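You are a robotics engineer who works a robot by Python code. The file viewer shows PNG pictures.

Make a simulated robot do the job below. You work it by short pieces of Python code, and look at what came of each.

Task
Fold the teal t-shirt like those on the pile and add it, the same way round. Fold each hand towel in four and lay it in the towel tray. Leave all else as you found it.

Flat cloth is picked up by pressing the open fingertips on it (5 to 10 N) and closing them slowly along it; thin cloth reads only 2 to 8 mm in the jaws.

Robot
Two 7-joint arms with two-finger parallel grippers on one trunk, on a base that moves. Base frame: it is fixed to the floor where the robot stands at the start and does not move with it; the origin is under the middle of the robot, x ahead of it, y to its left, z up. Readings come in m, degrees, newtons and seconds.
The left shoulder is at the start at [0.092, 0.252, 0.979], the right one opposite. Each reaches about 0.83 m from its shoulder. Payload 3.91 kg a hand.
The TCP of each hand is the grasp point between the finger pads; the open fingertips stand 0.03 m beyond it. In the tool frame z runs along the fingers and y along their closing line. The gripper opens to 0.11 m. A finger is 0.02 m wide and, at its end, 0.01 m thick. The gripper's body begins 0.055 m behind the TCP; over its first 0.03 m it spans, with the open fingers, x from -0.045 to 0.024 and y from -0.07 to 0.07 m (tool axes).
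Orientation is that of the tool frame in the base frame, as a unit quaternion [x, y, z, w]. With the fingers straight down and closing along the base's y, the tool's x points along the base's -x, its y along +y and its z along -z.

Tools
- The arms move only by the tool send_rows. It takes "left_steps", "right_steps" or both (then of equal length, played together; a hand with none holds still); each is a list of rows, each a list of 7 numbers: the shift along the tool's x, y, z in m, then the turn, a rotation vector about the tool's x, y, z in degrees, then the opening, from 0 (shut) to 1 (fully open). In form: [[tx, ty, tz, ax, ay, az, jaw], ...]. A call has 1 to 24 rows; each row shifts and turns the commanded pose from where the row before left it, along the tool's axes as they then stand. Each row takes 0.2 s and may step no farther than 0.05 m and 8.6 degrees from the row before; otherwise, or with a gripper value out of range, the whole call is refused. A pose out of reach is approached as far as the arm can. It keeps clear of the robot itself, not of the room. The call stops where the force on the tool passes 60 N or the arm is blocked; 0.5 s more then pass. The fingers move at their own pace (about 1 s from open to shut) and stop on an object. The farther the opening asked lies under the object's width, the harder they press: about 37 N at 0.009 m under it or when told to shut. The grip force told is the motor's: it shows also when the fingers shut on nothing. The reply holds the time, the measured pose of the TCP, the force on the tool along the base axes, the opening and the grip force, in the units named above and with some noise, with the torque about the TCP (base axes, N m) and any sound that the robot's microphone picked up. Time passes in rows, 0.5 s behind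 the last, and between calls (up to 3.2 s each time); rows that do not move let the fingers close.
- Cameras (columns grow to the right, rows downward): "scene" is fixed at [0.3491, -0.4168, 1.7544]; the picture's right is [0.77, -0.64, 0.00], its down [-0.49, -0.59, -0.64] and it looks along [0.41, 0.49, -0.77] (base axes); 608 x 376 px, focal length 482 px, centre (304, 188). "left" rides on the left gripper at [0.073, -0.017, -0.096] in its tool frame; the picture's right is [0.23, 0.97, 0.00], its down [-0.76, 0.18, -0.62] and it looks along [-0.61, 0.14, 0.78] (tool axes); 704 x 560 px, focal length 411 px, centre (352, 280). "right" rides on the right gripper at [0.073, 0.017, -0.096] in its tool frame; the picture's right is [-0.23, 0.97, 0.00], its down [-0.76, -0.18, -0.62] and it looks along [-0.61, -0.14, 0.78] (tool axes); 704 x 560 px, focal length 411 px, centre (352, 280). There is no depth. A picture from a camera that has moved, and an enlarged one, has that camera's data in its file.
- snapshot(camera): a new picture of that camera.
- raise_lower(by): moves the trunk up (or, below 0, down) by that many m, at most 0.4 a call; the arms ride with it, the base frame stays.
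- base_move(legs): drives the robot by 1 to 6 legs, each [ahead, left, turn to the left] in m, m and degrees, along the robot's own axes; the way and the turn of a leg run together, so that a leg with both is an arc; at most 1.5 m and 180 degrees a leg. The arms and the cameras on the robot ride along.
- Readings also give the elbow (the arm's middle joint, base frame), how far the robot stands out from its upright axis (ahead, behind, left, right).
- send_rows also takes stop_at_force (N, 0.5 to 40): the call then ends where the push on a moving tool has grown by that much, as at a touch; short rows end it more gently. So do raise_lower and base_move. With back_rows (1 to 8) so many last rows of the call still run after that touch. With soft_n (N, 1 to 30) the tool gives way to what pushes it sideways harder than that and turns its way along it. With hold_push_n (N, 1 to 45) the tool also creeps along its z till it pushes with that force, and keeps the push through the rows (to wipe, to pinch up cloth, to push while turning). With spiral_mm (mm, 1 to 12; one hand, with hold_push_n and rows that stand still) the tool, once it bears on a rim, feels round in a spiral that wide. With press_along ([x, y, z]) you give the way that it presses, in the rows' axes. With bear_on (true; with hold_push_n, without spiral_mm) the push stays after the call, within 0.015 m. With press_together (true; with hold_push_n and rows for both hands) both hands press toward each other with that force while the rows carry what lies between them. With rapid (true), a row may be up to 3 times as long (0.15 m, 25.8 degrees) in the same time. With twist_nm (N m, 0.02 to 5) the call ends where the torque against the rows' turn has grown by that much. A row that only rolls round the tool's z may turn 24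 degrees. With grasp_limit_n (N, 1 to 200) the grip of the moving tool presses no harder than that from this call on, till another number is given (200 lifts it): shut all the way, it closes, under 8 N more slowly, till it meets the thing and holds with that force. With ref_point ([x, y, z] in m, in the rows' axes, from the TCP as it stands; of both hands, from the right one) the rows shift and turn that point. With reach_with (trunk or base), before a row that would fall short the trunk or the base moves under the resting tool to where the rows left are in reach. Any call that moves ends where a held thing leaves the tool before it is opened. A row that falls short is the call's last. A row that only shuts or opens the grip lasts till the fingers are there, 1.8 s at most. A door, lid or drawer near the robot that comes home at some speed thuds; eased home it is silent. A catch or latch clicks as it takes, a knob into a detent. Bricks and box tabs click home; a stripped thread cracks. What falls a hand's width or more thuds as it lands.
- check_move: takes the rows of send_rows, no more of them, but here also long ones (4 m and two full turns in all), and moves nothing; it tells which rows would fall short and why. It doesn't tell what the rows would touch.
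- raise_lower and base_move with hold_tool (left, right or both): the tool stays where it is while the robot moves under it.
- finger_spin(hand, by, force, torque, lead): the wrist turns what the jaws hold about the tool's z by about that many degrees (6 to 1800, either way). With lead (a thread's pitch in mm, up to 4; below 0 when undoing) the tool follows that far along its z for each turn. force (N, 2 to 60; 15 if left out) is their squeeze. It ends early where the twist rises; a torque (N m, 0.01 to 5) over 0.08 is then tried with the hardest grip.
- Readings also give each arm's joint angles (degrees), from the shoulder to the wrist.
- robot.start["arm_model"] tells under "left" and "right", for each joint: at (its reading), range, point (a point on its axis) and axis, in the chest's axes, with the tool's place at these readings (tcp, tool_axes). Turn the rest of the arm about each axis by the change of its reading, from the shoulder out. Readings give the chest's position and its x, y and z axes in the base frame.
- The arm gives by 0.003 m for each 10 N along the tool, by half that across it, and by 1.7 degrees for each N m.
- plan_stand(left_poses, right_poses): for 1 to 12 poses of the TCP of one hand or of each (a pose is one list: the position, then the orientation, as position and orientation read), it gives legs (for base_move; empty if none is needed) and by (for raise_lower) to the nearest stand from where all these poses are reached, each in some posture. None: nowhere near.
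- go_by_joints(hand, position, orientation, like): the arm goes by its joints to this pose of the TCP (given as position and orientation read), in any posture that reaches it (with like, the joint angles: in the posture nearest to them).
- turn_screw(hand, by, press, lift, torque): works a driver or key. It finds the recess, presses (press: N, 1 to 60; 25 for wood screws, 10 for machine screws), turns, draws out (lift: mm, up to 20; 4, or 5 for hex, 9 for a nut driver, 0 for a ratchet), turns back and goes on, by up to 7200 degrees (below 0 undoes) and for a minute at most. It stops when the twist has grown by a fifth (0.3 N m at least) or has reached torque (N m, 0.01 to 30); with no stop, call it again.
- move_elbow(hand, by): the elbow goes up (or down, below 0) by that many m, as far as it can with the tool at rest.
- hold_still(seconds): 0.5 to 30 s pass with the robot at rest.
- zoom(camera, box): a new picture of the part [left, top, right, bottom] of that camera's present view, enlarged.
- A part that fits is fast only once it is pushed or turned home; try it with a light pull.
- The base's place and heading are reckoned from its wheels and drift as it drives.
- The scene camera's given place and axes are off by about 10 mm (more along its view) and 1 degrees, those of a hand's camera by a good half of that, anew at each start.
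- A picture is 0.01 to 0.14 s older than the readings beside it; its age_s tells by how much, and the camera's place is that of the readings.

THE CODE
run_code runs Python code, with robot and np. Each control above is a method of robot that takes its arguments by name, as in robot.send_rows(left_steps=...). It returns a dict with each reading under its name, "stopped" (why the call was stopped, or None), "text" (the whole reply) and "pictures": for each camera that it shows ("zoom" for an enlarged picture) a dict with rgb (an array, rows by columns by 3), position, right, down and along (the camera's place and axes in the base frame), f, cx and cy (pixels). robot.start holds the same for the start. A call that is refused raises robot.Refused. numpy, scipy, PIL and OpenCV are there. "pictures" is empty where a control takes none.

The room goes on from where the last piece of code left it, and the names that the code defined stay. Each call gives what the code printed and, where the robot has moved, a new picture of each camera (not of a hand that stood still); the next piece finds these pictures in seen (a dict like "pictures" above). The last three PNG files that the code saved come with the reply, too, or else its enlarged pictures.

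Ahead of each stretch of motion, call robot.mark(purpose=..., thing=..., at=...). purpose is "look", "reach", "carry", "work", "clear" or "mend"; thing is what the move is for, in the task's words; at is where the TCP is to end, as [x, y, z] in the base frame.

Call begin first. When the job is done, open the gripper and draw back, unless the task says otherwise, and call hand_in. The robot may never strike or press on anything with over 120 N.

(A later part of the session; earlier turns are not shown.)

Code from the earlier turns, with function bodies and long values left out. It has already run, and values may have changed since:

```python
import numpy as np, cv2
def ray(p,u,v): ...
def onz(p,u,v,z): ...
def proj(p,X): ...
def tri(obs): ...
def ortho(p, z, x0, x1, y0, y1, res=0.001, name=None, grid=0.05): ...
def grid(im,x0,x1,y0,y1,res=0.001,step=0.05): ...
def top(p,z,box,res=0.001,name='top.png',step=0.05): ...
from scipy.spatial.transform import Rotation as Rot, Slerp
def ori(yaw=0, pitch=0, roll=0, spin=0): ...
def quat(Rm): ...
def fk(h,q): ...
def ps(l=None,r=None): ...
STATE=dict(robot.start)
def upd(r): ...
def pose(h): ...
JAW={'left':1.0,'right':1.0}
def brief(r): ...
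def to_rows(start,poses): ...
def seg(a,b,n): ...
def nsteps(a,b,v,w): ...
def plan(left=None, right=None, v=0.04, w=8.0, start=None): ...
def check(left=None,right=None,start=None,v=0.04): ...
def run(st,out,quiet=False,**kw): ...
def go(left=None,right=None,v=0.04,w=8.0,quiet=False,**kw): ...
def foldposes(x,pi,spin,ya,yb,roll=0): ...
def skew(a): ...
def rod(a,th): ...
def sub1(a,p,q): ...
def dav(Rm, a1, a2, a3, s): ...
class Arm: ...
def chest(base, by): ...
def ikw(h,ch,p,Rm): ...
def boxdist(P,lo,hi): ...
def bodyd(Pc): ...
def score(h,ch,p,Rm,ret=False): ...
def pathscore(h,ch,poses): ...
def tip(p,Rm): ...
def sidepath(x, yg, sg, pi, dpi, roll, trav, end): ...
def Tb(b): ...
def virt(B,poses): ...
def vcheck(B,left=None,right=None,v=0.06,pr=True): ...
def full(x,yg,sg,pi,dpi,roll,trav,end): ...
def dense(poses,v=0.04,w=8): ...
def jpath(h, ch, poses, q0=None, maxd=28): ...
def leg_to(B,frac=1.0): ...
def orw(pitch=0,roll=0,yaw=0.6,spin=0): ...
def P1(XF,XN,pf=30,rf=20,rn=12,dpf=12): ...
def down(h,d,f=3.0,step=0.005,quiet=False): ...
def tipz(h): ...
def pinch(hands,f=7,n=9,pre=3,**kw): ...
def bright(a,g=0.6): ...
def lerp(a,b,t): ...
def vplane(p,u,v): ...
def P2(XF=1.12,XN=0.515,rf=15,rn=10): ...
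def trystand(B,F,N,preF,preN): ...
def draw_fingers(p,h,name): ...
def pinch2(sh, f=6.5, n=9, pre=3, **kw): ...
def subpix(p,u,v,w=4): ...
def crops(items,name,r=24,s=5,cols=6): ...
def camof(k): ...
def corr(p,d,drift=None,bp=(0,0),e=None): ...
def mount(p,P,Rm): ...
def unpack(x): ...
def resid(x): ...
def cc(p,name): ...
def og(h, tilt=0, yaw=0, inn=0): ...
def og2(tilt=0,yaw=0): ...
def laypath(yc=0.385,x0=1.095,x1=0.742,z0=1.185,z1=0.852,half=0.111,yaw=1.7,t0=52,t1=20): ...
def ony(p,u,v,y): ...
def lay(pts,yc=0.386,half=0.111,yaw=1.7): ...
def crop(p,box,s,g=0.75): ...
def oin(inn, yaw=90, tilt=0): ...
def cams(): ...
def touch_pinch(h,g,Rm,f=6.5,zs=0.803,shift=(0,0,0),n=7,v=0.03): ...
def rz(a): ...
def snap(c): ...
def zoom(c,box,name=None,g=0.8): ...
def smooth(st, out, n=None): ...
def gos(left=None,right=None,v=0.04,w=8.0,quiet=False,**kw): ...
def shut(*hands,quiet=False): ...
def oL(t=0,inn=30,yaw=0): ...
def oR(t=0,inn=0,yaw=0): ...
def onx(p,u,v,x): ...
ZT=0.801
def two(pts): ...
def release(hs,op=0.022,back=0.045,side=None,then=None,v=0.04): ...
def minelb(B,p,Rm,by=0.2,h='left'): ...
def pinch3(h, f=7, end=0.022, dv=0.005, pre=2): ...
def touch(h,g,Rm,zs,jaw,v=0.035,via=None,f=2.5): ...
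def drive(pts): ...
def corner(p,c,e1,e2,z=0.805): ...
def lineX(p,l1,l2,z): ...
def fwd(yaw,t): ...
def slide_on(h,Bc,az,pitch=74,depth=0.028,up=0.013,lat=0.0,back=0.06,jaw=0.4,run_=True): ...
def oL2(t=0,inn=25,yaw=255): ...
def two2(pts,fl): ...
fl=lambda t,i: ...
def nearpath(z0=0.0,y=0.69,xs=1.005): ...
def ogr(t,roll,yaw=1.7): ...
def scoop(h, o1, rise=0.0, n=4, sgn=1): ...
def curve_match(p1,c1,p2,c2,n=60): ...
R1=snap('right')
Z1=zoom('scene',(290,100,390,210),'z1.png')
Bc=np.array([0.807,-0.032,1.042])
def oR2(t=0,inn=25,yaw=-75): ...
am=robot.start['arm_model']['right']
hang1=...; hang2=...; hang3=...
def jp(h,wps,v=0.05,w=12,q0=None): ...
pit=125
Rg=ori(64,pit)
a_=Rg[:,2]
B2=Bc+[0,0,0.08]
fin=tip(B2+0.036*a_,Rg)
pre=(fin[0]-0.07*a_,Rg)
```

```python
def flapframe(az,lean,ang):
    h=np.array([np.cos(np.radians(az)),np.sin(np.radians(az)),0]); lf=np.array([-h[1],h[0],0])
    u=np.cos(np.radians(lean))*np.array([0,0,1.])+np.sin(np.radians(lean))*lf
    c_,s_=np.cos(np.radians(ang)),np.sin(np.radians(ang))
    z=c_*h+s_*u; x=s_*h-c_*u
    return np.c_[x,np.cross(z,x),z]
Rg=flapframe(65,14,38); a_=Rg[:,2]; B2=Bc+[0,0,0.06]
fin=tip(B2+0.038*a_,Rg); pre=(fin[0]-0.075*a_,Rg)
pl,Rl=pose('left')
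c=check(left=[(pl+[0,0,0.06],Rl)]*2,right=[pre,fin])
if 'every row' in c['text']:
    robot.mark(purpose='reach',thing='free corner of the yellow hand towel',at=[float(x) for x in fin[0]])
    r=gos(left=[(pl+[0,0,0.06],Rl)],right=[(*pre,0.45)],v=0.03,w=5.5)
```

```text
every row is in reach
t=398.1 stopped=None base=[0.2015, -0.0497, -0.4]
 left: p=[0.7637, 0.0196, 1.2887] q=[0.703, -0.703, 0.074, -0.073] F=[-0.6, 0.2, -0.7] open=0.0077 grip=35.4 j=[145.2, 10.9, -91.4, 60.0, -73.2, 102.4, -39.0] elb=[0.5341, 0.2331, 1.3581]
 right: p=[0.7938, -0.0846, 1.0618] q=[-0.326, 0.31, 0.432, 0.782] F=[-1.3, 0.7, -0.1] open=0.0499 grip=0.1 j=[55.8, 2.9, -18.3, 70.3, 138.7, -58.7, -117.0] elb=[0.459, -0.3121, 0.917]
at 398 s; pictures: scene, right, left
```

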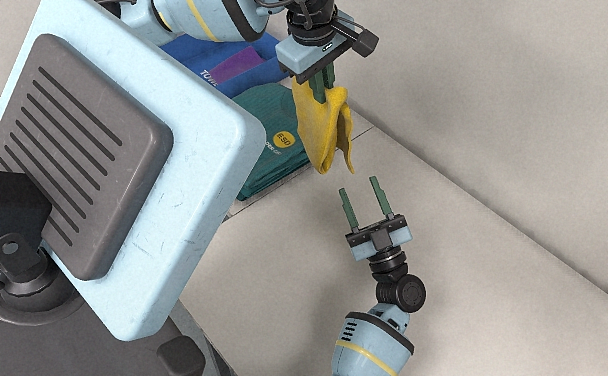

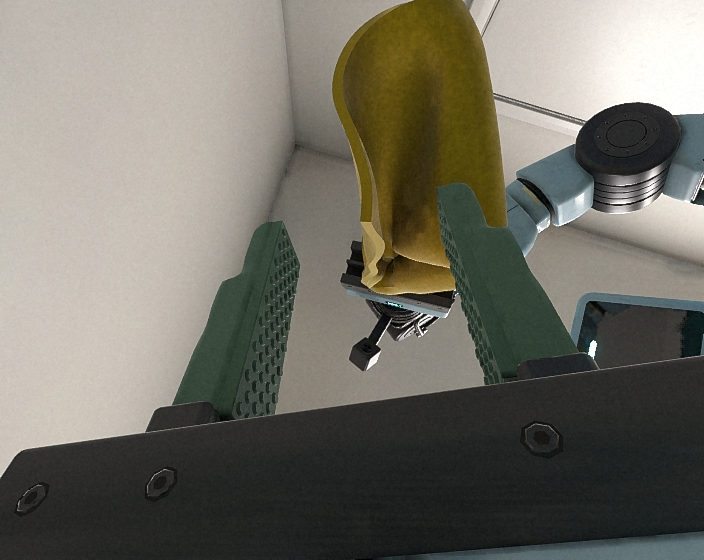

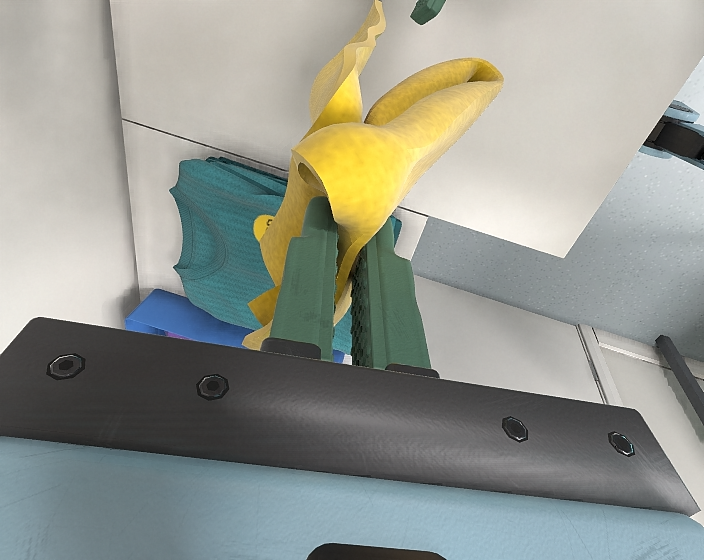

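```python
R1=snap('right'); Z1=zoom('scene',(300,120,400,220),'z1.png'); ZR=zoom('right',(300,130,460,300),'z2.png')
S=snap('scene')
X,e=tri([(S,352.3,175),(R1,366,222)]); print(X,e)
p,Rm=pose('right'); print(Rm.T@(X-p))
```

```text
[ 0.797 -0.041  1.113] [array([ 2.8, -0.5]), array([10.8, -4. ])]
[-0.018  0.003  0.065]
at 399 s; pictures: z1.png, z2.png
```

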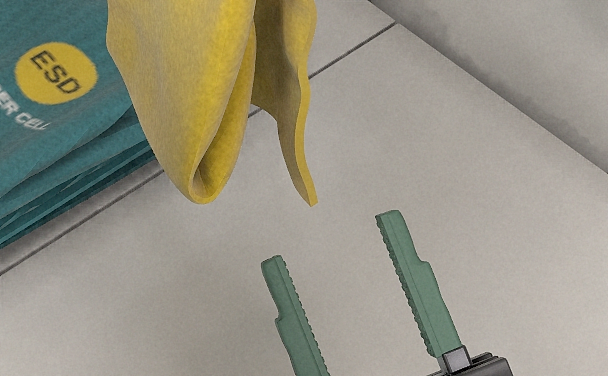

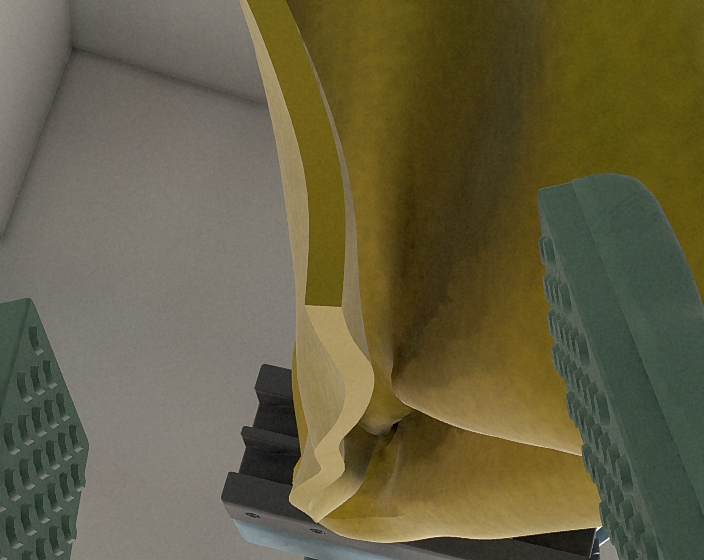

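```python
p,Rm=pose('right')
pr=[proj(Z1,p+Rm@np.array([0,s*0.029,0.03])) for s in (1,-1)]; print(pr)
obs=np.array([[272,259],[389,214]]); 
pr=np.array(sorted(pr,key=lambda a:a[0])); d=(pr-obs).mean(0); print(d)
X,e=tri([(Z1,313+d[0],205+d[1]),(ZR,323,305)]); print(X,e, Rm.T@(X-p))
X2,e=tri([(R1,366,222),(snap('left'),381,-3)]); print(X2,e,Rm.T@(X2-p))
print(Rm.T@(B2-p))
```

```text
[array([292.496, 292.437]), array([405.53 , 253.023])]
[18.513 36.23 ]
[ 0.798 -0.051  1.096] [array([ 2.5, -0.5]), array([ 9.7, -3.6])] [-0.008  0.002  0.047]
[ 0.799 -0.045  1.111] [array([ 5.7, -0.3]), array([-3.5, -2.9])] [-0.016  0.     0.061]
[-0.     0.     0.068]
at 399 s; pictures: none, as the robot has not moved
```

```python
def moved(pic,frm,to,shift=(0,0,0)):
    (p0,R0_),(p1,R1_)=frm,to; T=R1_@R0_.T; q=dict(pic)
    q['position']=p1+T@(np.array(pic['position'])-p0)+np.array(shift)
    for k in ('right','down','along'): q[k]=T@np.array(pic[k])
    return q
prev=(np.array([0.7497,-0.1274,1.1038]),Rot.from_quat([-0.411,0.683,0.31,0.517]).as_matrix())
Rp=moved(R1,(p,Rm),prev,(-0.0007,-0.0006,0.0597))
X,e=tri([(Rp,329,80),(R1,366,222)]); print(X,e,Rm.T@(X-p))
pl,Rl=pose('left')
Z3=zoom('scene',(280,40,380,140),'z1.png')
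print([proj(Z3,pl+Rl@np.array([0,s*0.009,0.03])) for s in (1,-1)])
print([proj(R1,p+Rm@np.array([0.01,s*0.03,0.03])) for s in (1,-1)])
```

```text
[ 0.8   -0.049  1.103] [array([-1.2,  0.6]), array([ 1.3, -0.4])] [-0.012 -0.001  0.054]
[array([270.158, 235.975]), array([301.788, 212.342])]
[array([448.741, 183.519]), array([272.906, 221.051])]
at 399 s; pictures: z1.png
```

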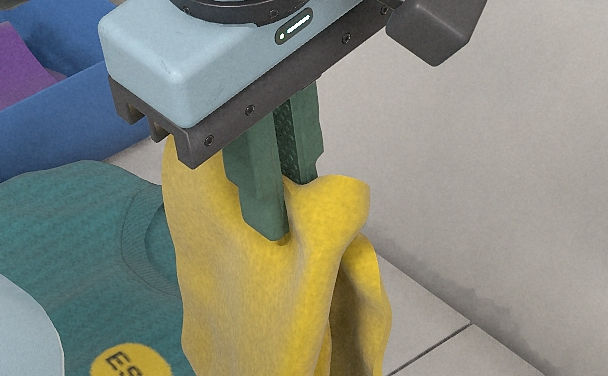

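```python
p,Rm=pose('right')
w1=p+Rm@np.array([-0.010,0,0.022]); w2=p+Rm@np.array([-0.011,0,0.060])
c=check(right=[(w1,Rm),(w2,Rm)])
if 'every row' in c['text']:
    robot.mark(purpose='reach',thing='free corner of the yellow hand towel',at=[float(x) for x in w2])
    r=go(right=[(w1,Rm,0.42),(w2,Rm,0.36)],v=0.012,quiet=True)
    shut('right')
```

```text
every row is in reach
t=401.3 stopped=None base=[0.2015, -0.0497, -0.4]
 left: p=[0.764, 0.0197, 1.2894] q=[0.703, -0.703, 0.074, -0.073] F=[-0.4, 0.2, -0.8] open=0.0077 grip=35.4 j=[145.0, 10.9, -91.4, 59.9, -73.3, 102.3, -39.1] elb=[0.5342, 0.233, 1.3588]
 right: p=[0.8005, -0.0428, 1.1057] q=[-0.327, 0.307, 0.433, 0.782] F=[-1.2, 0.5, -0.5] open=0.0031 grip=36.6 j=[59.9, -0.3, -21.3, 70.9, 137.2, -52.4, -115.3] elb=[0.477, -0.292, 0.9339]
at 401 s; pictures: scene, right
```

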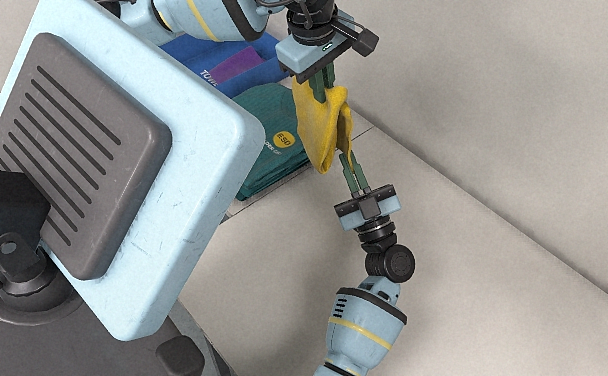

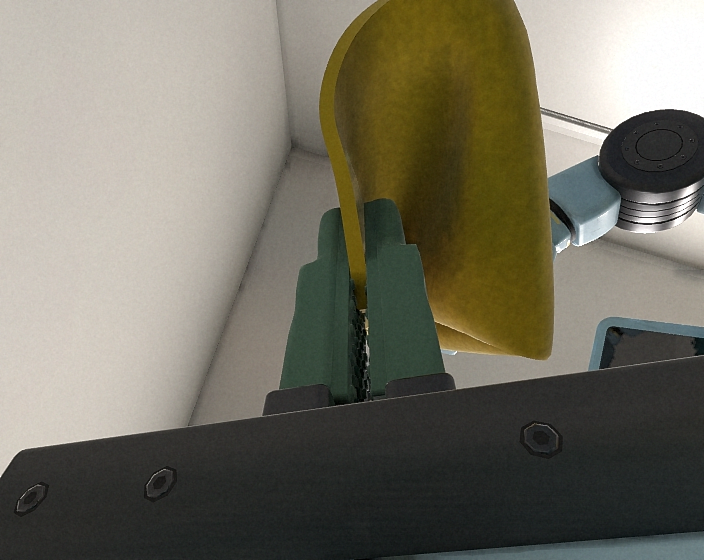

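```python
R1=cams()['right']; p,Rm=pose('right')
o,d=ray(R1,360,310); t=-(Rm[:,1]@(o-p))/(Rm[:,1]@d); print('corner in tool',Rm.T@(o+t*d-p))
o,d=ray(R1,338,170); t=-(Rm[:,1]@(o-p))/(Rm[:,1]@d); print('edge in tool',Rm.T@(o+t*d-p))
pl,Rl=pose('left')
A_r=tip((0.755,-0.11,1.22),ori(60,72)); A_l=tip((0.775,0.04,1.19),Rl)
B_r=tip((0.73,-0.14,1.24),ori(35,40)); B_l=tip((0.76,0.10,1.22),ori(95,-20))
C_r=tip((0.70,-0.16,1.24),ori(-20,8)); C_l=tip((0.72,0.12,1.12),ori(100,-45))
D_r=tip((0.70,-0.16,1.24),oR2(0,0,-85)); D_l=tip((0.68,0.09,1.0),ori(105,-70))
c=check(left=[A_l,B_l,C_l,D_l],right=[A_r,B_r,C_r,D_r])
```

```text
corner in tool [ 0.01  -0.    -0.022]
edge in tool [0.033 0.    0.004]
every row is in reach
at 401 s; pictures: scene
```

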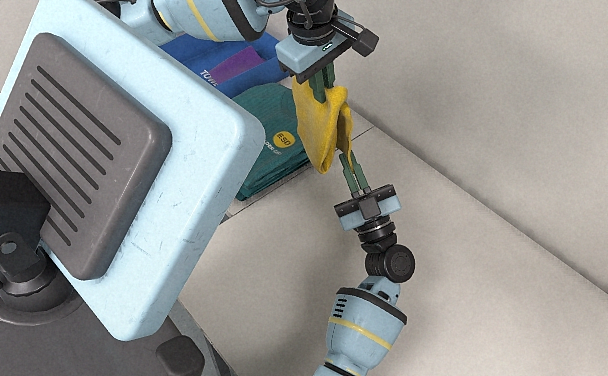

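```python
robot.mark(purpose='mend',thing='yellow hand towel: hang it from one corner',at=[float(x) for x in D_r[0]])
r=gos(left=[A_l],right=[A_r],v=0.035,w=5.6)
r=upd(robot.send_rows(left_steps=[[0,0,0,0,0,0,0.45]])); JAW['left']=0.45; brief(r)
```

```text
t=405.2 stopped=None base=[0.2015, -0.0497, -0.4]
 left: p=[0.7682, 0.0408, 1.2199] q=[0.703, -0.703, 0.074, -0.073] F=[-0.7, -0.6, -0.2] open=0.0077 grip=35.2 j=[140.3, 18.3, -94.5, 73.3, -75.4, 94.9, -34.7] elb=[0.5419, 0.2759, 1.3311]
 right: p=[0.7414, -0.1342, 1.2303] q=[-0.405, 0.701, 0.294, 0.508] F=[-0.9, 1.4, -0.7] open=0.0031 grip=36.9 j=[144.6, 48.2, -111.8, 110.4, 122.3, -14.3, -12.0] elb=[0.4611, -0.533, 1.301]
t=406.0 stopped=None base=[0.2015, -0.0497, -0.4]
 left: p=[0.7682, 0.0406, 1.2188] q=[-0.703, 0.704, -0.074, 0.073] F=[-0.6, 0.3, -0.2] open=0.0495 grip=0.0 j=[140.2, 18.3, -94.5, 73.4, -75.5, 94.9, -34.7] elb=[0.543, 0.276, 1.331]
 right: p=[0.7414, -0.1343, 1.2298] q=[-0.405, 0.701, 0.295, 0.508] F=[-1.3, 0.7, -0.4] open=0.0031 grip=37.2 j=[144.6, 48.2, -111.9, 110.5, 122.2, -14.2, -11.9] elb=[0.4612, -0.534, 1.2999]
at 406 s; pictures: scene, right, left
```

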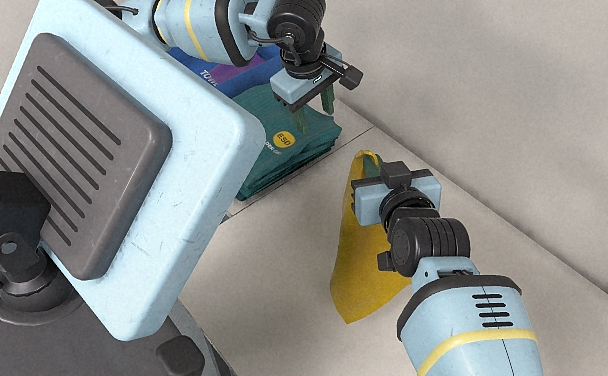

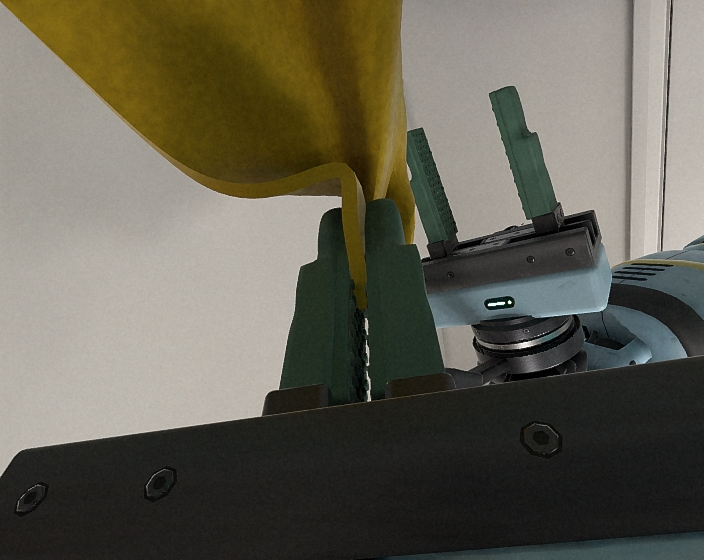

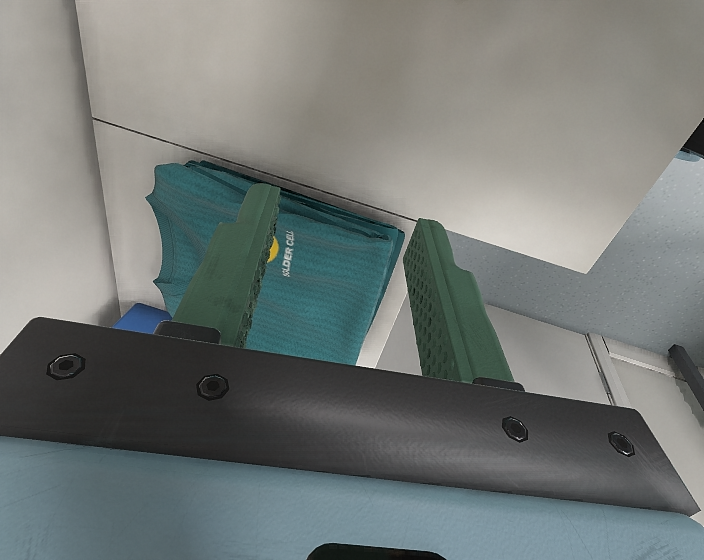

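```python
c=check(left=[B_l,C_l,D_l],right=[B_r,C_r,D_r])
if 'every row' in c['text']:
    robot.mark(purpose='reach',thing='second corner of the yellow hand towel',at=[float(x) for x in D_l[0]])
    r=gos(left=[B_l,C_l,D_l],right=[B_r,C_r,D_r],v=0.033,w=5.6)
```

```text
every row is in reach
t=420.4 stopped=None base=[0.2015, -0.0497, -0.4]
 left: p=[0.6728, 0.1171, 1.0106] q=[0.65, -0.498, 0.456, 0.348] F=[-0.4, 0.4, 0.4] open=0.0495 grip=0.1 j=[86.1, 66.9, -77.4, 114.8, -44.2, 29.6, -66.2] elb=[0.4, 0.495, 1.1159]
 right: p=[0.7, -0.1599, 1.2699] q=[0.677, 0.736, -0.002, 0.001] F=[-0.3, 0.6, -0.3] open=0.0029 grip=37.1 j=[156.0, 17.9, -110.0, 73.7, 130.6, -98.2, 136.2] elb=[0.493, -0.379, 1.3981]
at 421 s; pictures: scene, right, left
```

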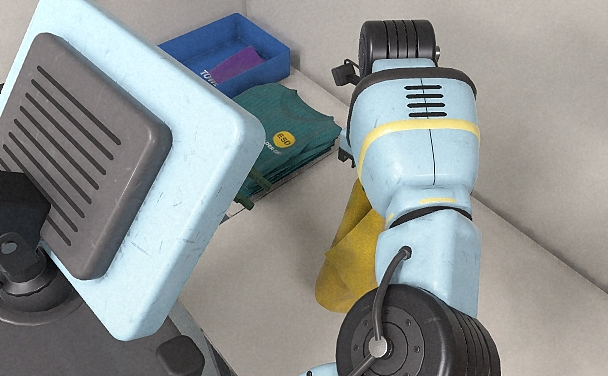

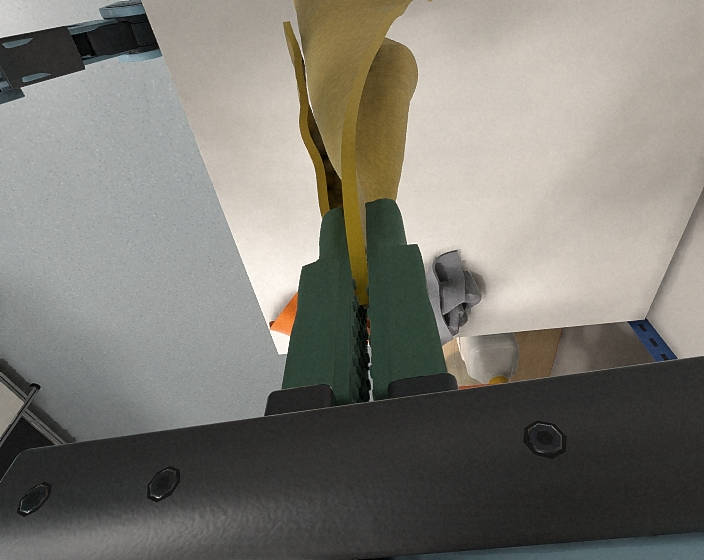

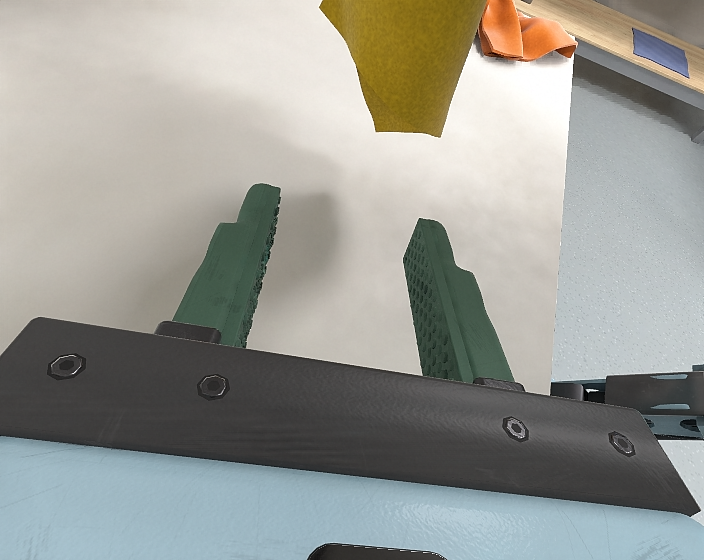

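```python
upd(robot.hold_still(seconds=2.0))
Z1=zoom('scene',(280,160,420,330),'z1.png'); L1=snap('left'); R1=snap('right')
ZL=zoom('left',(280,0,520,170),'z2.png'); ZR=zoom('right',(260,0,500,200),'z3.png')
```

```text
at 423 s; pictures: scene, z1.png, z2.png, z3.png
```

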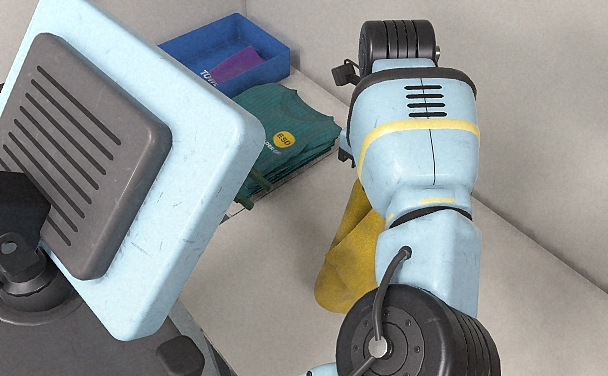

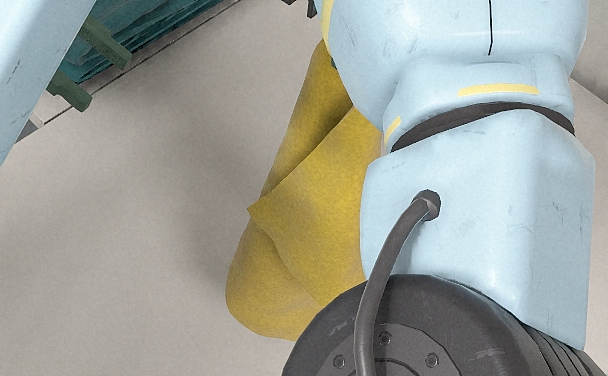

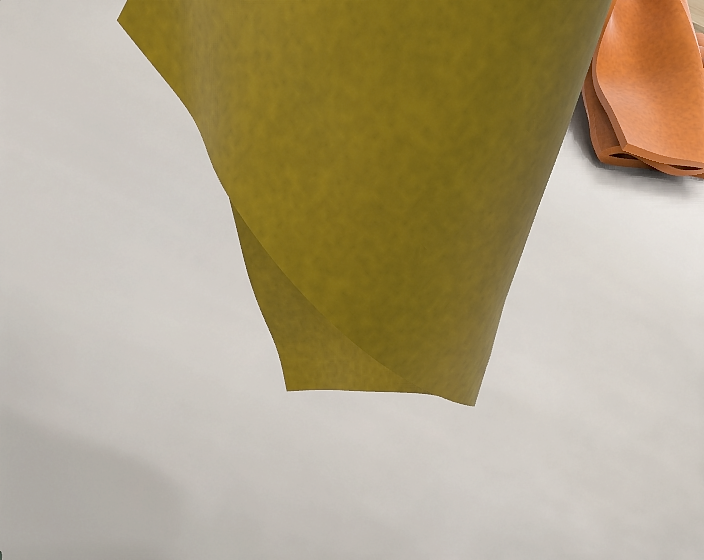

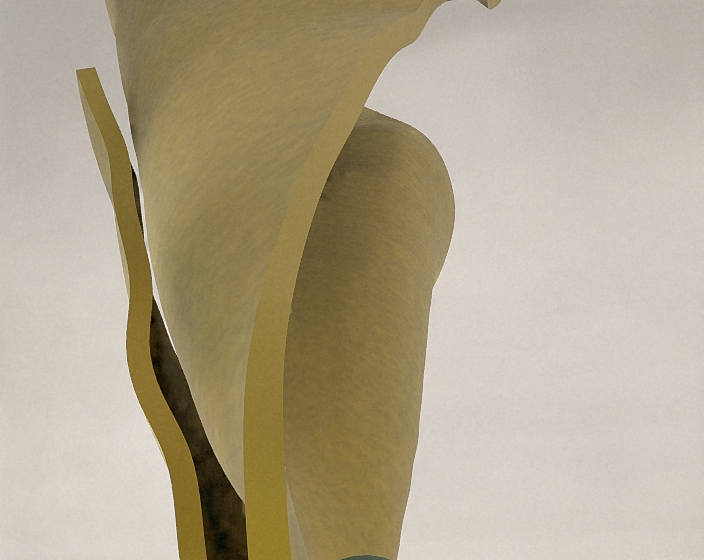

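```python
X,e=tri([(ZL,117,20),(ZR,494,8)]); print(X,e)
Xs,e=tri([(Z1,248,209),(ZR,86,68)]); print('short-edge corner',Xs,e)
for uv in [(190,112),(230,198),(310,300),(400,373)]:
    print(uv, ony(ZL,*uv,X[1]), ony(ZL,*uv,X[1]+0.02))
print(tri([(ZL,475,405),(Z1,228,305)]))
pr_,Rr_=pose('right'); print(np.linalg.norm(X-tipz('right')),np.linalg.norm(Xs-tipz('right')))
```

```text
[ 0.768 -0.127  0.961] [array([14.3,  5.7]), array([12.7, -6.1])]
short-edge corner [ 0.662 -0.115  1.073] [array([-0.8, -0.1]), array([2.3, 2.1])]
(190, 112) [ 0.749 -0.127  0.947] [ 0.744 -0.107  0.958]
(230, 198) [ 0.733 -0.127  0.929] [ 0.729 -0.107  0.941]
(310, 300) [ 0.703 -0.127  0.911] [ 0.701 -0.107  0.924]
(400, 373) [ 0.671 -0.127  0.9  ] [ 0.671 -0.107  0.914]
(array([ 0.652, -0.107,  0.916]), [array([-10.4, -10.2]), array([-4.1,  2.3])])
Traceback (most recent call last):
  File "code145", line 7, in <module>
    pr_,Rr_=pose('right'); print(np.linalg.norm(X-tipz('right')),np.linalg.norm(Xs-tipz('right')))
                                                ~^~~~~~~~~~~~~~
ValueError: setting an array element with a sequence. The requested array has an inhomogeneous shape after 1 dimensions. The detected shape was (2,) + inhomogeneous part.
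at 423 s; pictures: none, as the robot has not moved
```

```python
E_r=tip((0.73,-0.16,1.24),ori(20)); E_l=tip((0.665,0.0,1.005),ori(100,-74))
c=check(left=[E_l],right=[E_r])
if 'every row' in c['text']:
    robot.mark(purpose='reach',thing='second corner of the yellow hand towel',at=[0.68,-0.10,0.98])
    r=gos(left=[E_l],right=[E_r],v=0.033,w=5.6)
    upd(robot.hold_still(seconds=2.0))
    Z1=zoom('scene',(260,160,420,330),'z1.png'); L1=snap('left'); R1=snap('right')
```

```text
every row is in reach
t=430.1 stopped=None base=[0.2015, -0.0497, -0.4]
 left: p=[0.6603, 0.0288, 1.0142] q=[0.613, -0.513, 0.46, 0.385] F=[-0.5, 0.2, -0.1] open=0.0495 grip=0.0 j=[89.3, 55.9, -82.3, 116.0, -48.8, 22.6, -61.3] elb=[0.4511, 0.4591, 1.1008]
 right: p=[0.7299, -0.1594, 1.2704] q=[-0.174, 0.985, 0.002, 0.001] F=[-0.3, 0.2, -0.1] open=0.0029 grip=36.8 j=[145.5, 16.2, -95.3, 64.7, 117.8, -106.9, 31.0] elb=[0.527, -0.3691, 1.3571]
at 433 s; pictures: scene, right, left, z1.png
```

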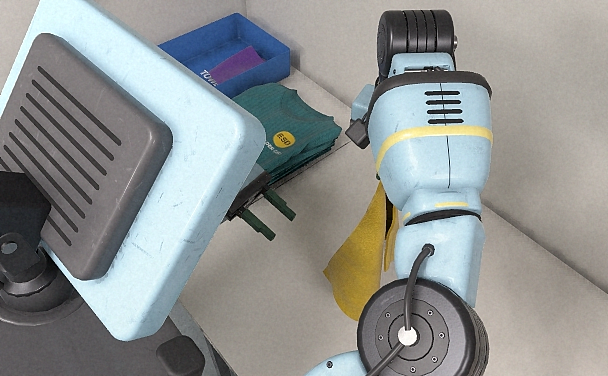

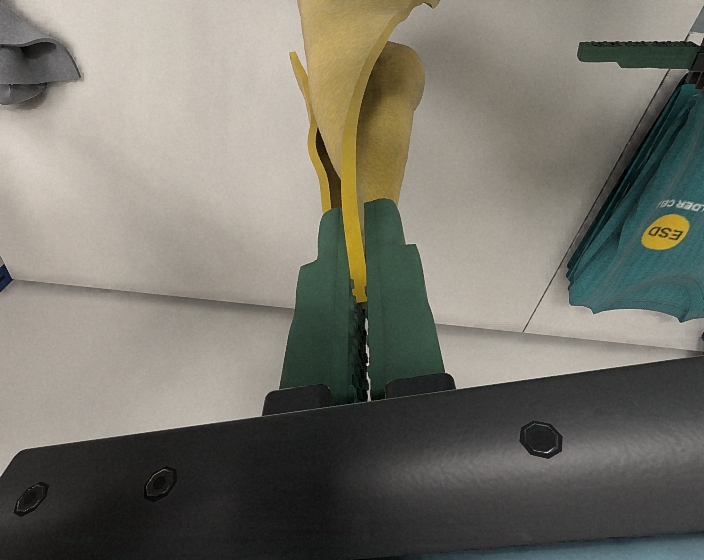

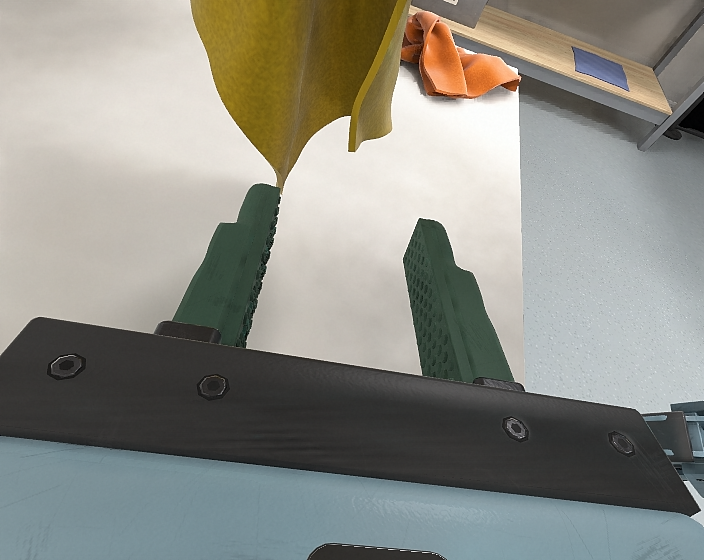

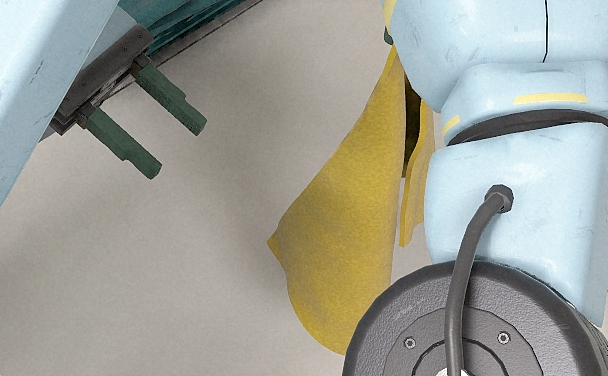

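```python
Bc,e=tri([(L1,352,151),(Z1,267,241),(R1,434,6)]); print(Bc,e)
print(tri([(L1,352,151),(R1,434,6)]),tri([(L1,352,151),(Z1,267,241)]))
print('long edge'); curve_match(Z1,[(285,215),(310,185),(340,145),(365,110)],L1,[(352,151),(354,110),(370,70),(385,40),(402,0)])
print('short edge'); curve_match(Z1,[(283,270),(288,295),(305,330)],L1,[(352,151),(360,140),(378,138),(392,130)])
pl,Rl=pose('left'); print(Rl.T@(Bc-pl))
```

```text
[ 0.682 -0.097  0.969] [array([-5.6, -7.1]), array([0.7, 8. ]), array([ 8.2, -0.5])]
(array([ 0.681, -0.103,  0.962]), [array([-4.2, -1.7]), array([ 0.7, -4. ])]) (array([ 0.681, -0.092,  0.972]), [array([-5.6, -4.8]), array([-4.1,  2.8])])
long edge
(285, 215) [ 0.678 -0.114  1.044] 11.1 (402, 0)
(310, 185) [ 0.691 -0.111  1.052] 66.7 (402, 0)
(340, 145) [ 0.707 -0.105  1.064] 144.9 (402, 0)
(365, 110) [ 0.72  -0.1    1.075] 220.9 (402, 0)
short edge
(283, 270) [ 0.679 -0.117  0.961] 8.0 (359, 142)
(288, 295) [ 0.674 -0.134  0.951] 0.0 (365, 139)
(305, 330) [ 0.67  -0.161  0.935] 0.3 (372, 139)
[-0.007  0.001  0.135]
at 433 s; pictures: none, as the robot has not moved
```

```python
Bc=np.array([0.680,-0.099,0.966]); az=-94
Rg=ori(az+180,-72); a_=Rg[:,2]; ah=np.array([a_[0],a_[1],0])/np.linalg.norm(a_[:2])
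fin=tip(Bc+0.030*ah+[0,0,0.010],Rg); mid=(fin[0]-0.06*a_,Rg)
c=check(left=[mid,fin])
if 'every row' in c['text']:
    robot.mark(purpose='reach',thing='second corner of the yellow hand towel',at=[float(x) for x in fin[0]])
    r=go(left=[(*mid,0.42),(*fin,0.4)],v=[0.025,0.012],w=5)
```

```text
every row is in reach
t=434.9 stopped=None base=[0.2015, -0.0497, -0.4]
 left: p=[0.6801, -0.1013, 0.9863] q=[-0.551, 0.59, -0.403, -0.431] F=[-0.2, 0.5, 0.3] open=0.0436 grip=0.1 j=[90.0, 30.7, -83.2, 95.6, -48.8, 32.3, -66.0] elb=[0.5349, 0.344, 1.069]
 right: p=[0.7299, -0.1597, 1.2707] q=[-0.173, 0.985, 0.002, 0.001] F=[-0.1, 0.2, 0.0] open=0.0029 grip=37.1 j=[145.5, 16.2, -95.3, 64.8, 117.8, -106.8, 31.1] elb=[0.527, -0.3691, 1.3571]
at 435 s; pictures: scene, left
```

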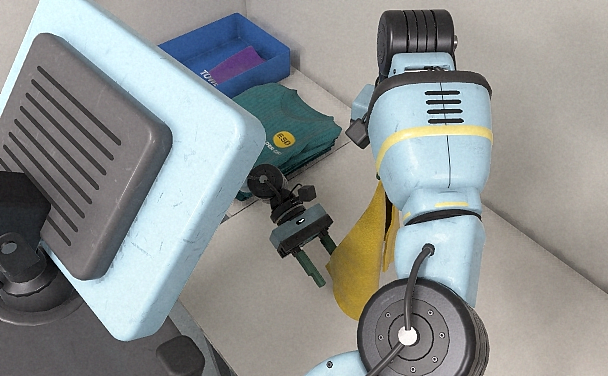

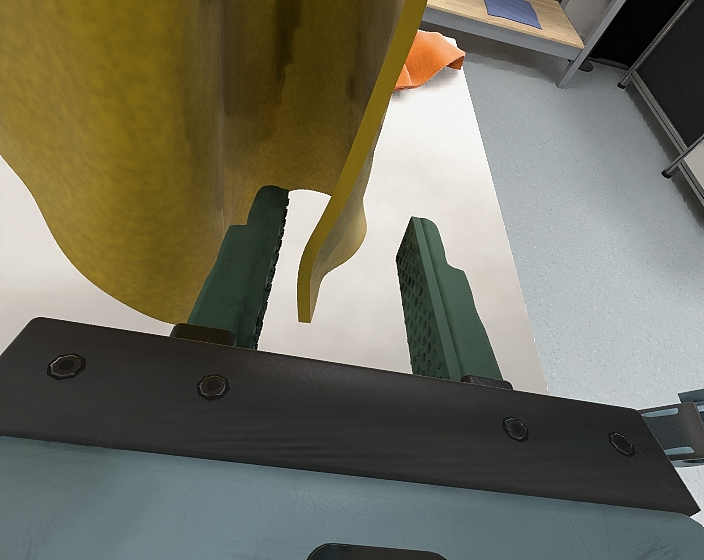

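```python
L2=cams()['left']; X,e=tri([(L1,352,151),(L2,305,322)]); pl,Rl=pose('left'); print(X,e,Rl.T@(X-pl))
shut('left')
def tp(h): p,Rm=pose(h); return p+0.03*Rm[:,2]
span=np.linalg.norm(tp('left')-tp('right')); print('span',span)
yl=0.085; yr=yl-span-0.003
M_l=tip((0.68,-0.01,1.005),ori(88,-40)); M_r=tip((0.705,-0.19,1.185),Rot.from_euler('x',10,degrees=True).as_matrix()@ori(-40))
F_l=tip((0.68,yl,1.08),oL(0,0)); F_r=tip((0.68,yr,1.08),oR2(0,28,-88))
print(np.linalg.norm(np.array([0.68,-0.01,1.005])-[0.705,-0.19,1.185]))
c=check(left=[M_l,F_l],right=[M_r,F_r])
if 'every row' in c['text'] and STATE['left_opening']>0.002 and STATE['left_grasp_force']>20:
    robot.mark(purpose='work',thing='yellow hand towel: spread it',at=[float(x) for x in F_l[0]])
    r=gos(left=[M_l,F_l],right=[M_r,F_r],v=0.033,w=5.6)
```

```text
[ 0.684 -0.096  0.964] [array([-10.3,  -0.3]), array([17.2, -3.2])] [-0.022 -0.003  0.002]
t=436.2 stopped=None base=[0.2015, -0.0497, -0.4]
 left: p=[0.68, -0.1009, 0.9858] q=[-0.551, 0.59, -0.403, -0.431] F=[-0.3, 0.1, 0.1] open=0.0031 grip=37.5 j=[90.0, 30.7, -83.2, 95.7, -48.8, 32.3, -66.1] elb=[0.5349, 0.344, 1.069]
 right: p=[0.73, -0.1597, 1.2703] q=[-0.173, 0.985, 0.002, 0.001] F=[-0.2, 0.3, -0.3] open=0.0029 grip=36.3 j=[145.4, 16.2, -95.3, 64.8, 117.8, -106.8, 31.1] elb=[0.527, -0.3691, 1.3571]
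span 0.27036867709987733
0.25578311124857334
every row is in reach
t=443.7 stopped=None base=[0.2015, -0.0497, -0.4]
 left: p=[0.68, 0.0846, 1.1096] q=[0.707, -0.707, -0.002, -0.001] F=[-0.6, 0.1, -0.9] open=0.0031 grip=36.8 j=[142.5, 30.9, -109.3, 100.0, -65.0, 83.5, -26.5] elb=[0.519, 0.3463, 1.323]
 right: p=[0.68, -0.2036, 1.1071] q=[0.674, 0.699, 0.172, -0.168] F=[-0.7, 0.6, 0.0] open=0.0029 grip=36.6 j=[140.2, 46.0, -110.4, 104.5, 126.5, -63.9, 137.1] elb=[0.4771, -0.5241, 1.288]
at 444 s; pictures: scene, right, left
```

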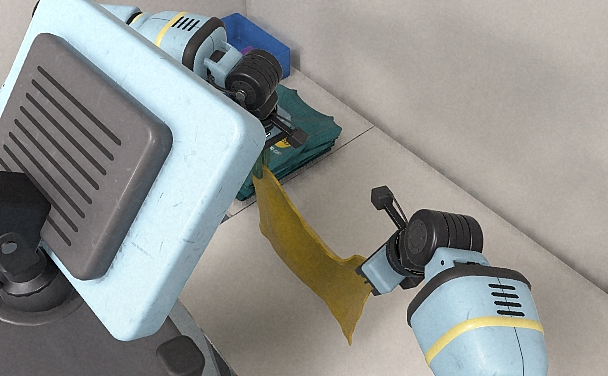

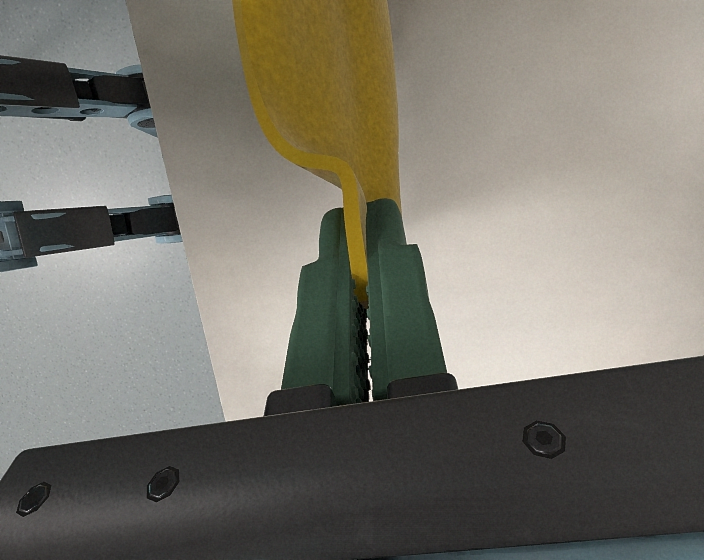

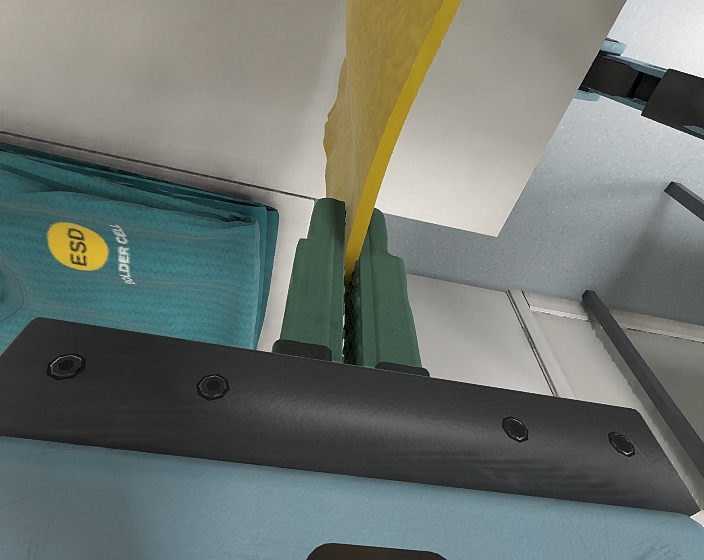

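```python
Z1=zoom('scene',(220,150,400,360),'z1.png',g=0.7); L1=snap('left'); R1=snap('right')
ZL=zoom('left',(280,0,480,220),'z2.png')
print(tp('left'),tp('right'))
for z in (1.08,1.11): print(proj(Z1,[0.68,0.085,z]),proj(Z1,[0.68,-0.19,z]))
for z in (0.87,): print(proj(Z1,[0.68,0.105,z]),proj(Z1,[0.68,-0.23,z]))
```

```text
[0.68  0.085 1.08 ] [ 0.68  -0.19   1.081]
[216.887  47.379] [400.798 228.354]
[215.324  27.872] [404.638 210.915]
[216.278 149.839] [405.331 354.457]
at 444 s; pictures: z1.png, z2.png
```

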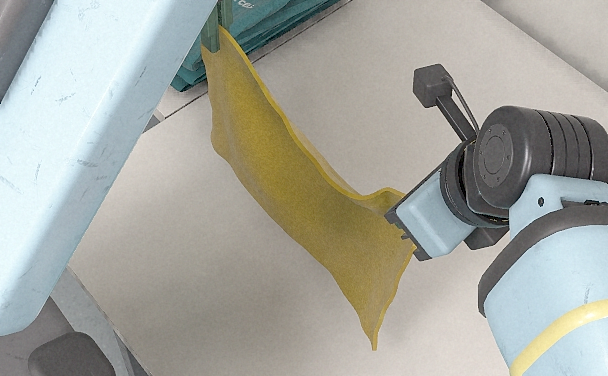

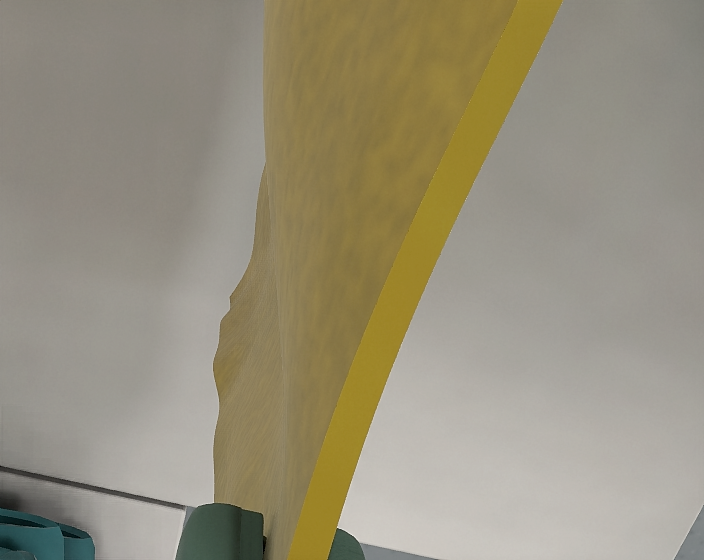

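```python
yl=0.087; yr=-0.196
def two3(pts,innR=30):
    return [tip((a,yl,ZT+b),oL(t,0)) for a,b,c,d,t in pts],[tip((c,yr,ZT+d),oR2(t,innR,-88)) for a,b,c,d,t in pts]
Lw,Rw=two3([(0.68,0.225,0.68,0.225,0),(0.69,0.2,0.69,0.2,0),(0.728,0.168,0.728,0.168,0),(0.84,0.085,0.84,0.085,3)])
Lb,Rb=two3([(0.80,0.075,0.80,0.075,14),(0.75,0.05,0.75,0.05,28),(0.71,0.018,0.71,0.018,38)])
c=check(left=Lw+Lb,right=Rw+Rb)
if 'every row' in c['text']:
    robot.mark(purpose='work',thing='yellow hand towel: first fold',at=[float(x) for x in Lw[-1][0]])
    r=gos(left=Lw,right=Rw,v=0.022,w=5)
    Z1=zoom('scene',(230,150,450,370),'z1.png',g=0.7)
```

```text
every row is in reach
t=449.6 stopped=None base=[0.2014, -0.0497, -0.4]
 left: p=[0.8383, 0.0858, 0.9163] q=[0.707, -0.706, 0.02, -0.015] F=[-0.8, 0.0, -0.5] open=0.0031 grip=37.0 j=[116.3, 14.2, -114.8, 57.3, -74.9, 70.0, -49.4] elb=[0.5841, 0.2551, 1.1911]
 right: p=[0.8385, -0.2116, 0.9114] q=[0.666, 0.699, 0.203, -0.161] F=[-0.4, 0.6, 0.2] open=0.0029 grip=37.1 j=[110.2, 27.0, -107.5, 58.6, 126.9, -58.1, 105.6] elb=[0.5602, -0.43, 1.1598]
at 450 s; pictures: scene, right, left, z1.png
```

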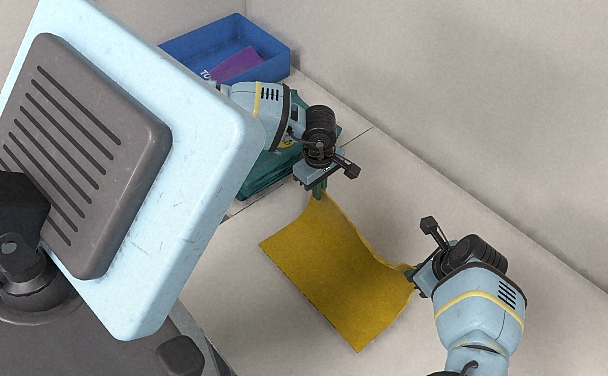

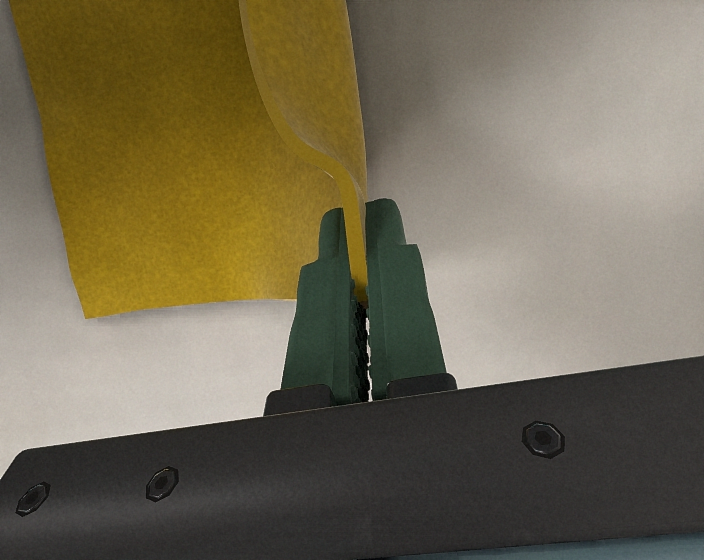

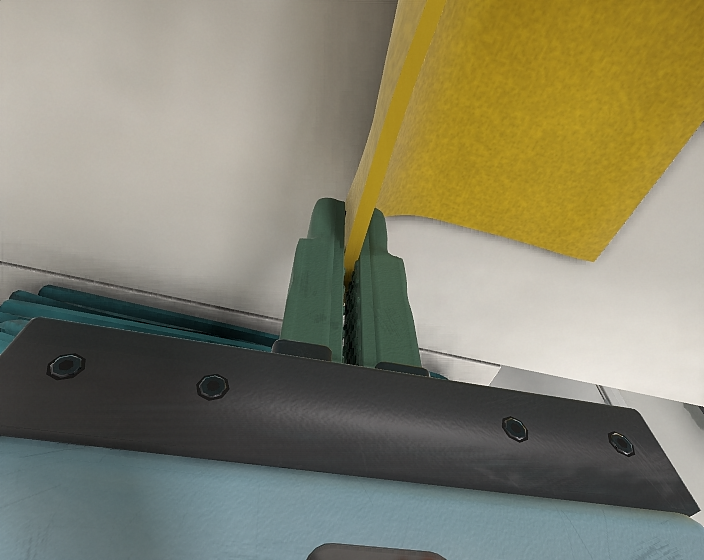

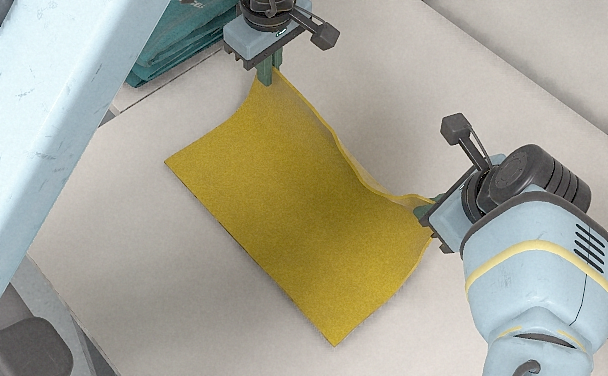

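```python
C=cams()
cl=onz(C['left'],594,261,ZT+0.005); cr=onz(C['right'],86,319,ZT+0.005); print(cl,cr,np.linalg.norm(cl-cr))
print(onz(Z1,164,161,ZT+0.005),onz(Z1,334,346,ZT+0.005))
print(onz(C['left'],420,218,ZT+0.005),onz(C['right'],250,300,ZT+0.01))
ZR=zoom('right',(280,140,440,340),'z2.png')
```

```text
[0.681 0.117 0.806] [ 0.672 -0.223  0.806] 0.3397929917315546
[0.681 0.123 0.806] [ 0.683 -0.211  0.806]
[0.793 0.116 0.806] [ 0.771 -0.227  0.811]
at 450 s; pictures: z2.png
```

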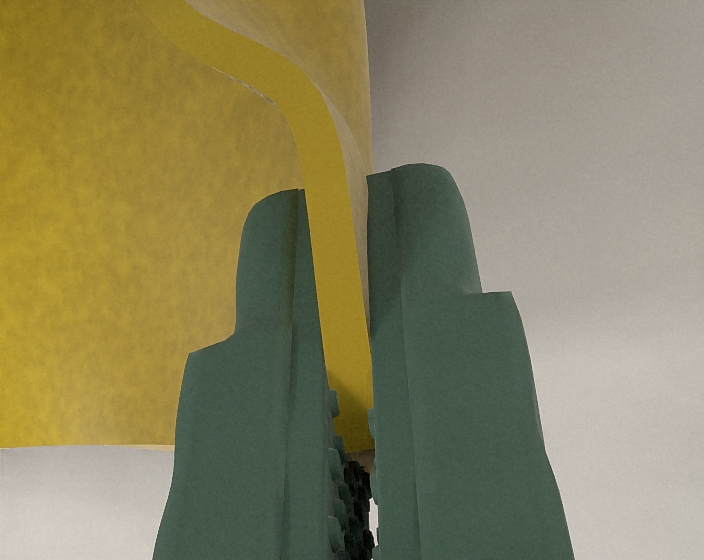

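```python
yl=0.092; yr=-0.192
Lb,Rb=two3([(0.80,0.088,0.797,0.088,14),(0.752,0.06,0.746,0.06,28),(0.714,0.018,0.706,0.018,38)])
c=check(left=Lb,right=Rb)
if 'every row' in c['text']:
    robot.mark(purpose='work',thing='yellow hand towel: first fold',at=[float(x) for x in Lb[-1][0]])
    r=gos(left=Lb,right=Rb,v=0.022,w=5)
    Z1=zoom('scene',(210,170,430,376),'z1.png',g=0.7)
```

```text
every row is in reach
t=453.5 stopped=None base=[0.2015, -0.0497, -0.4]
 left: p=[0.6964, 0.0927, 0.8418] q=[-0.667, 0.67, -0.231, 0.23] F=[-0.4, -0.2, -0.3] open=0.0031 grip=36.6 j=[114.0, 29.6, -128.4, 116.0, -150.1, 64.6, 23.3] elb=[0.556, 0.3438, 1.1702]
 right: p=[0.6896, -0.2063, 0.8406] q=[0.574, 0.715, 0.395, 0.055] F=[-0.8, 0.7, 0.5] open=0.0029 grip=37.0 j=[87.2, 53.5, -98.4, 114.5, 29.6, -31.0, 166.8] elb=[0.449, -0.5538, 1.0821]
at 453 s; pictures: scene, right, left, z1.png
```

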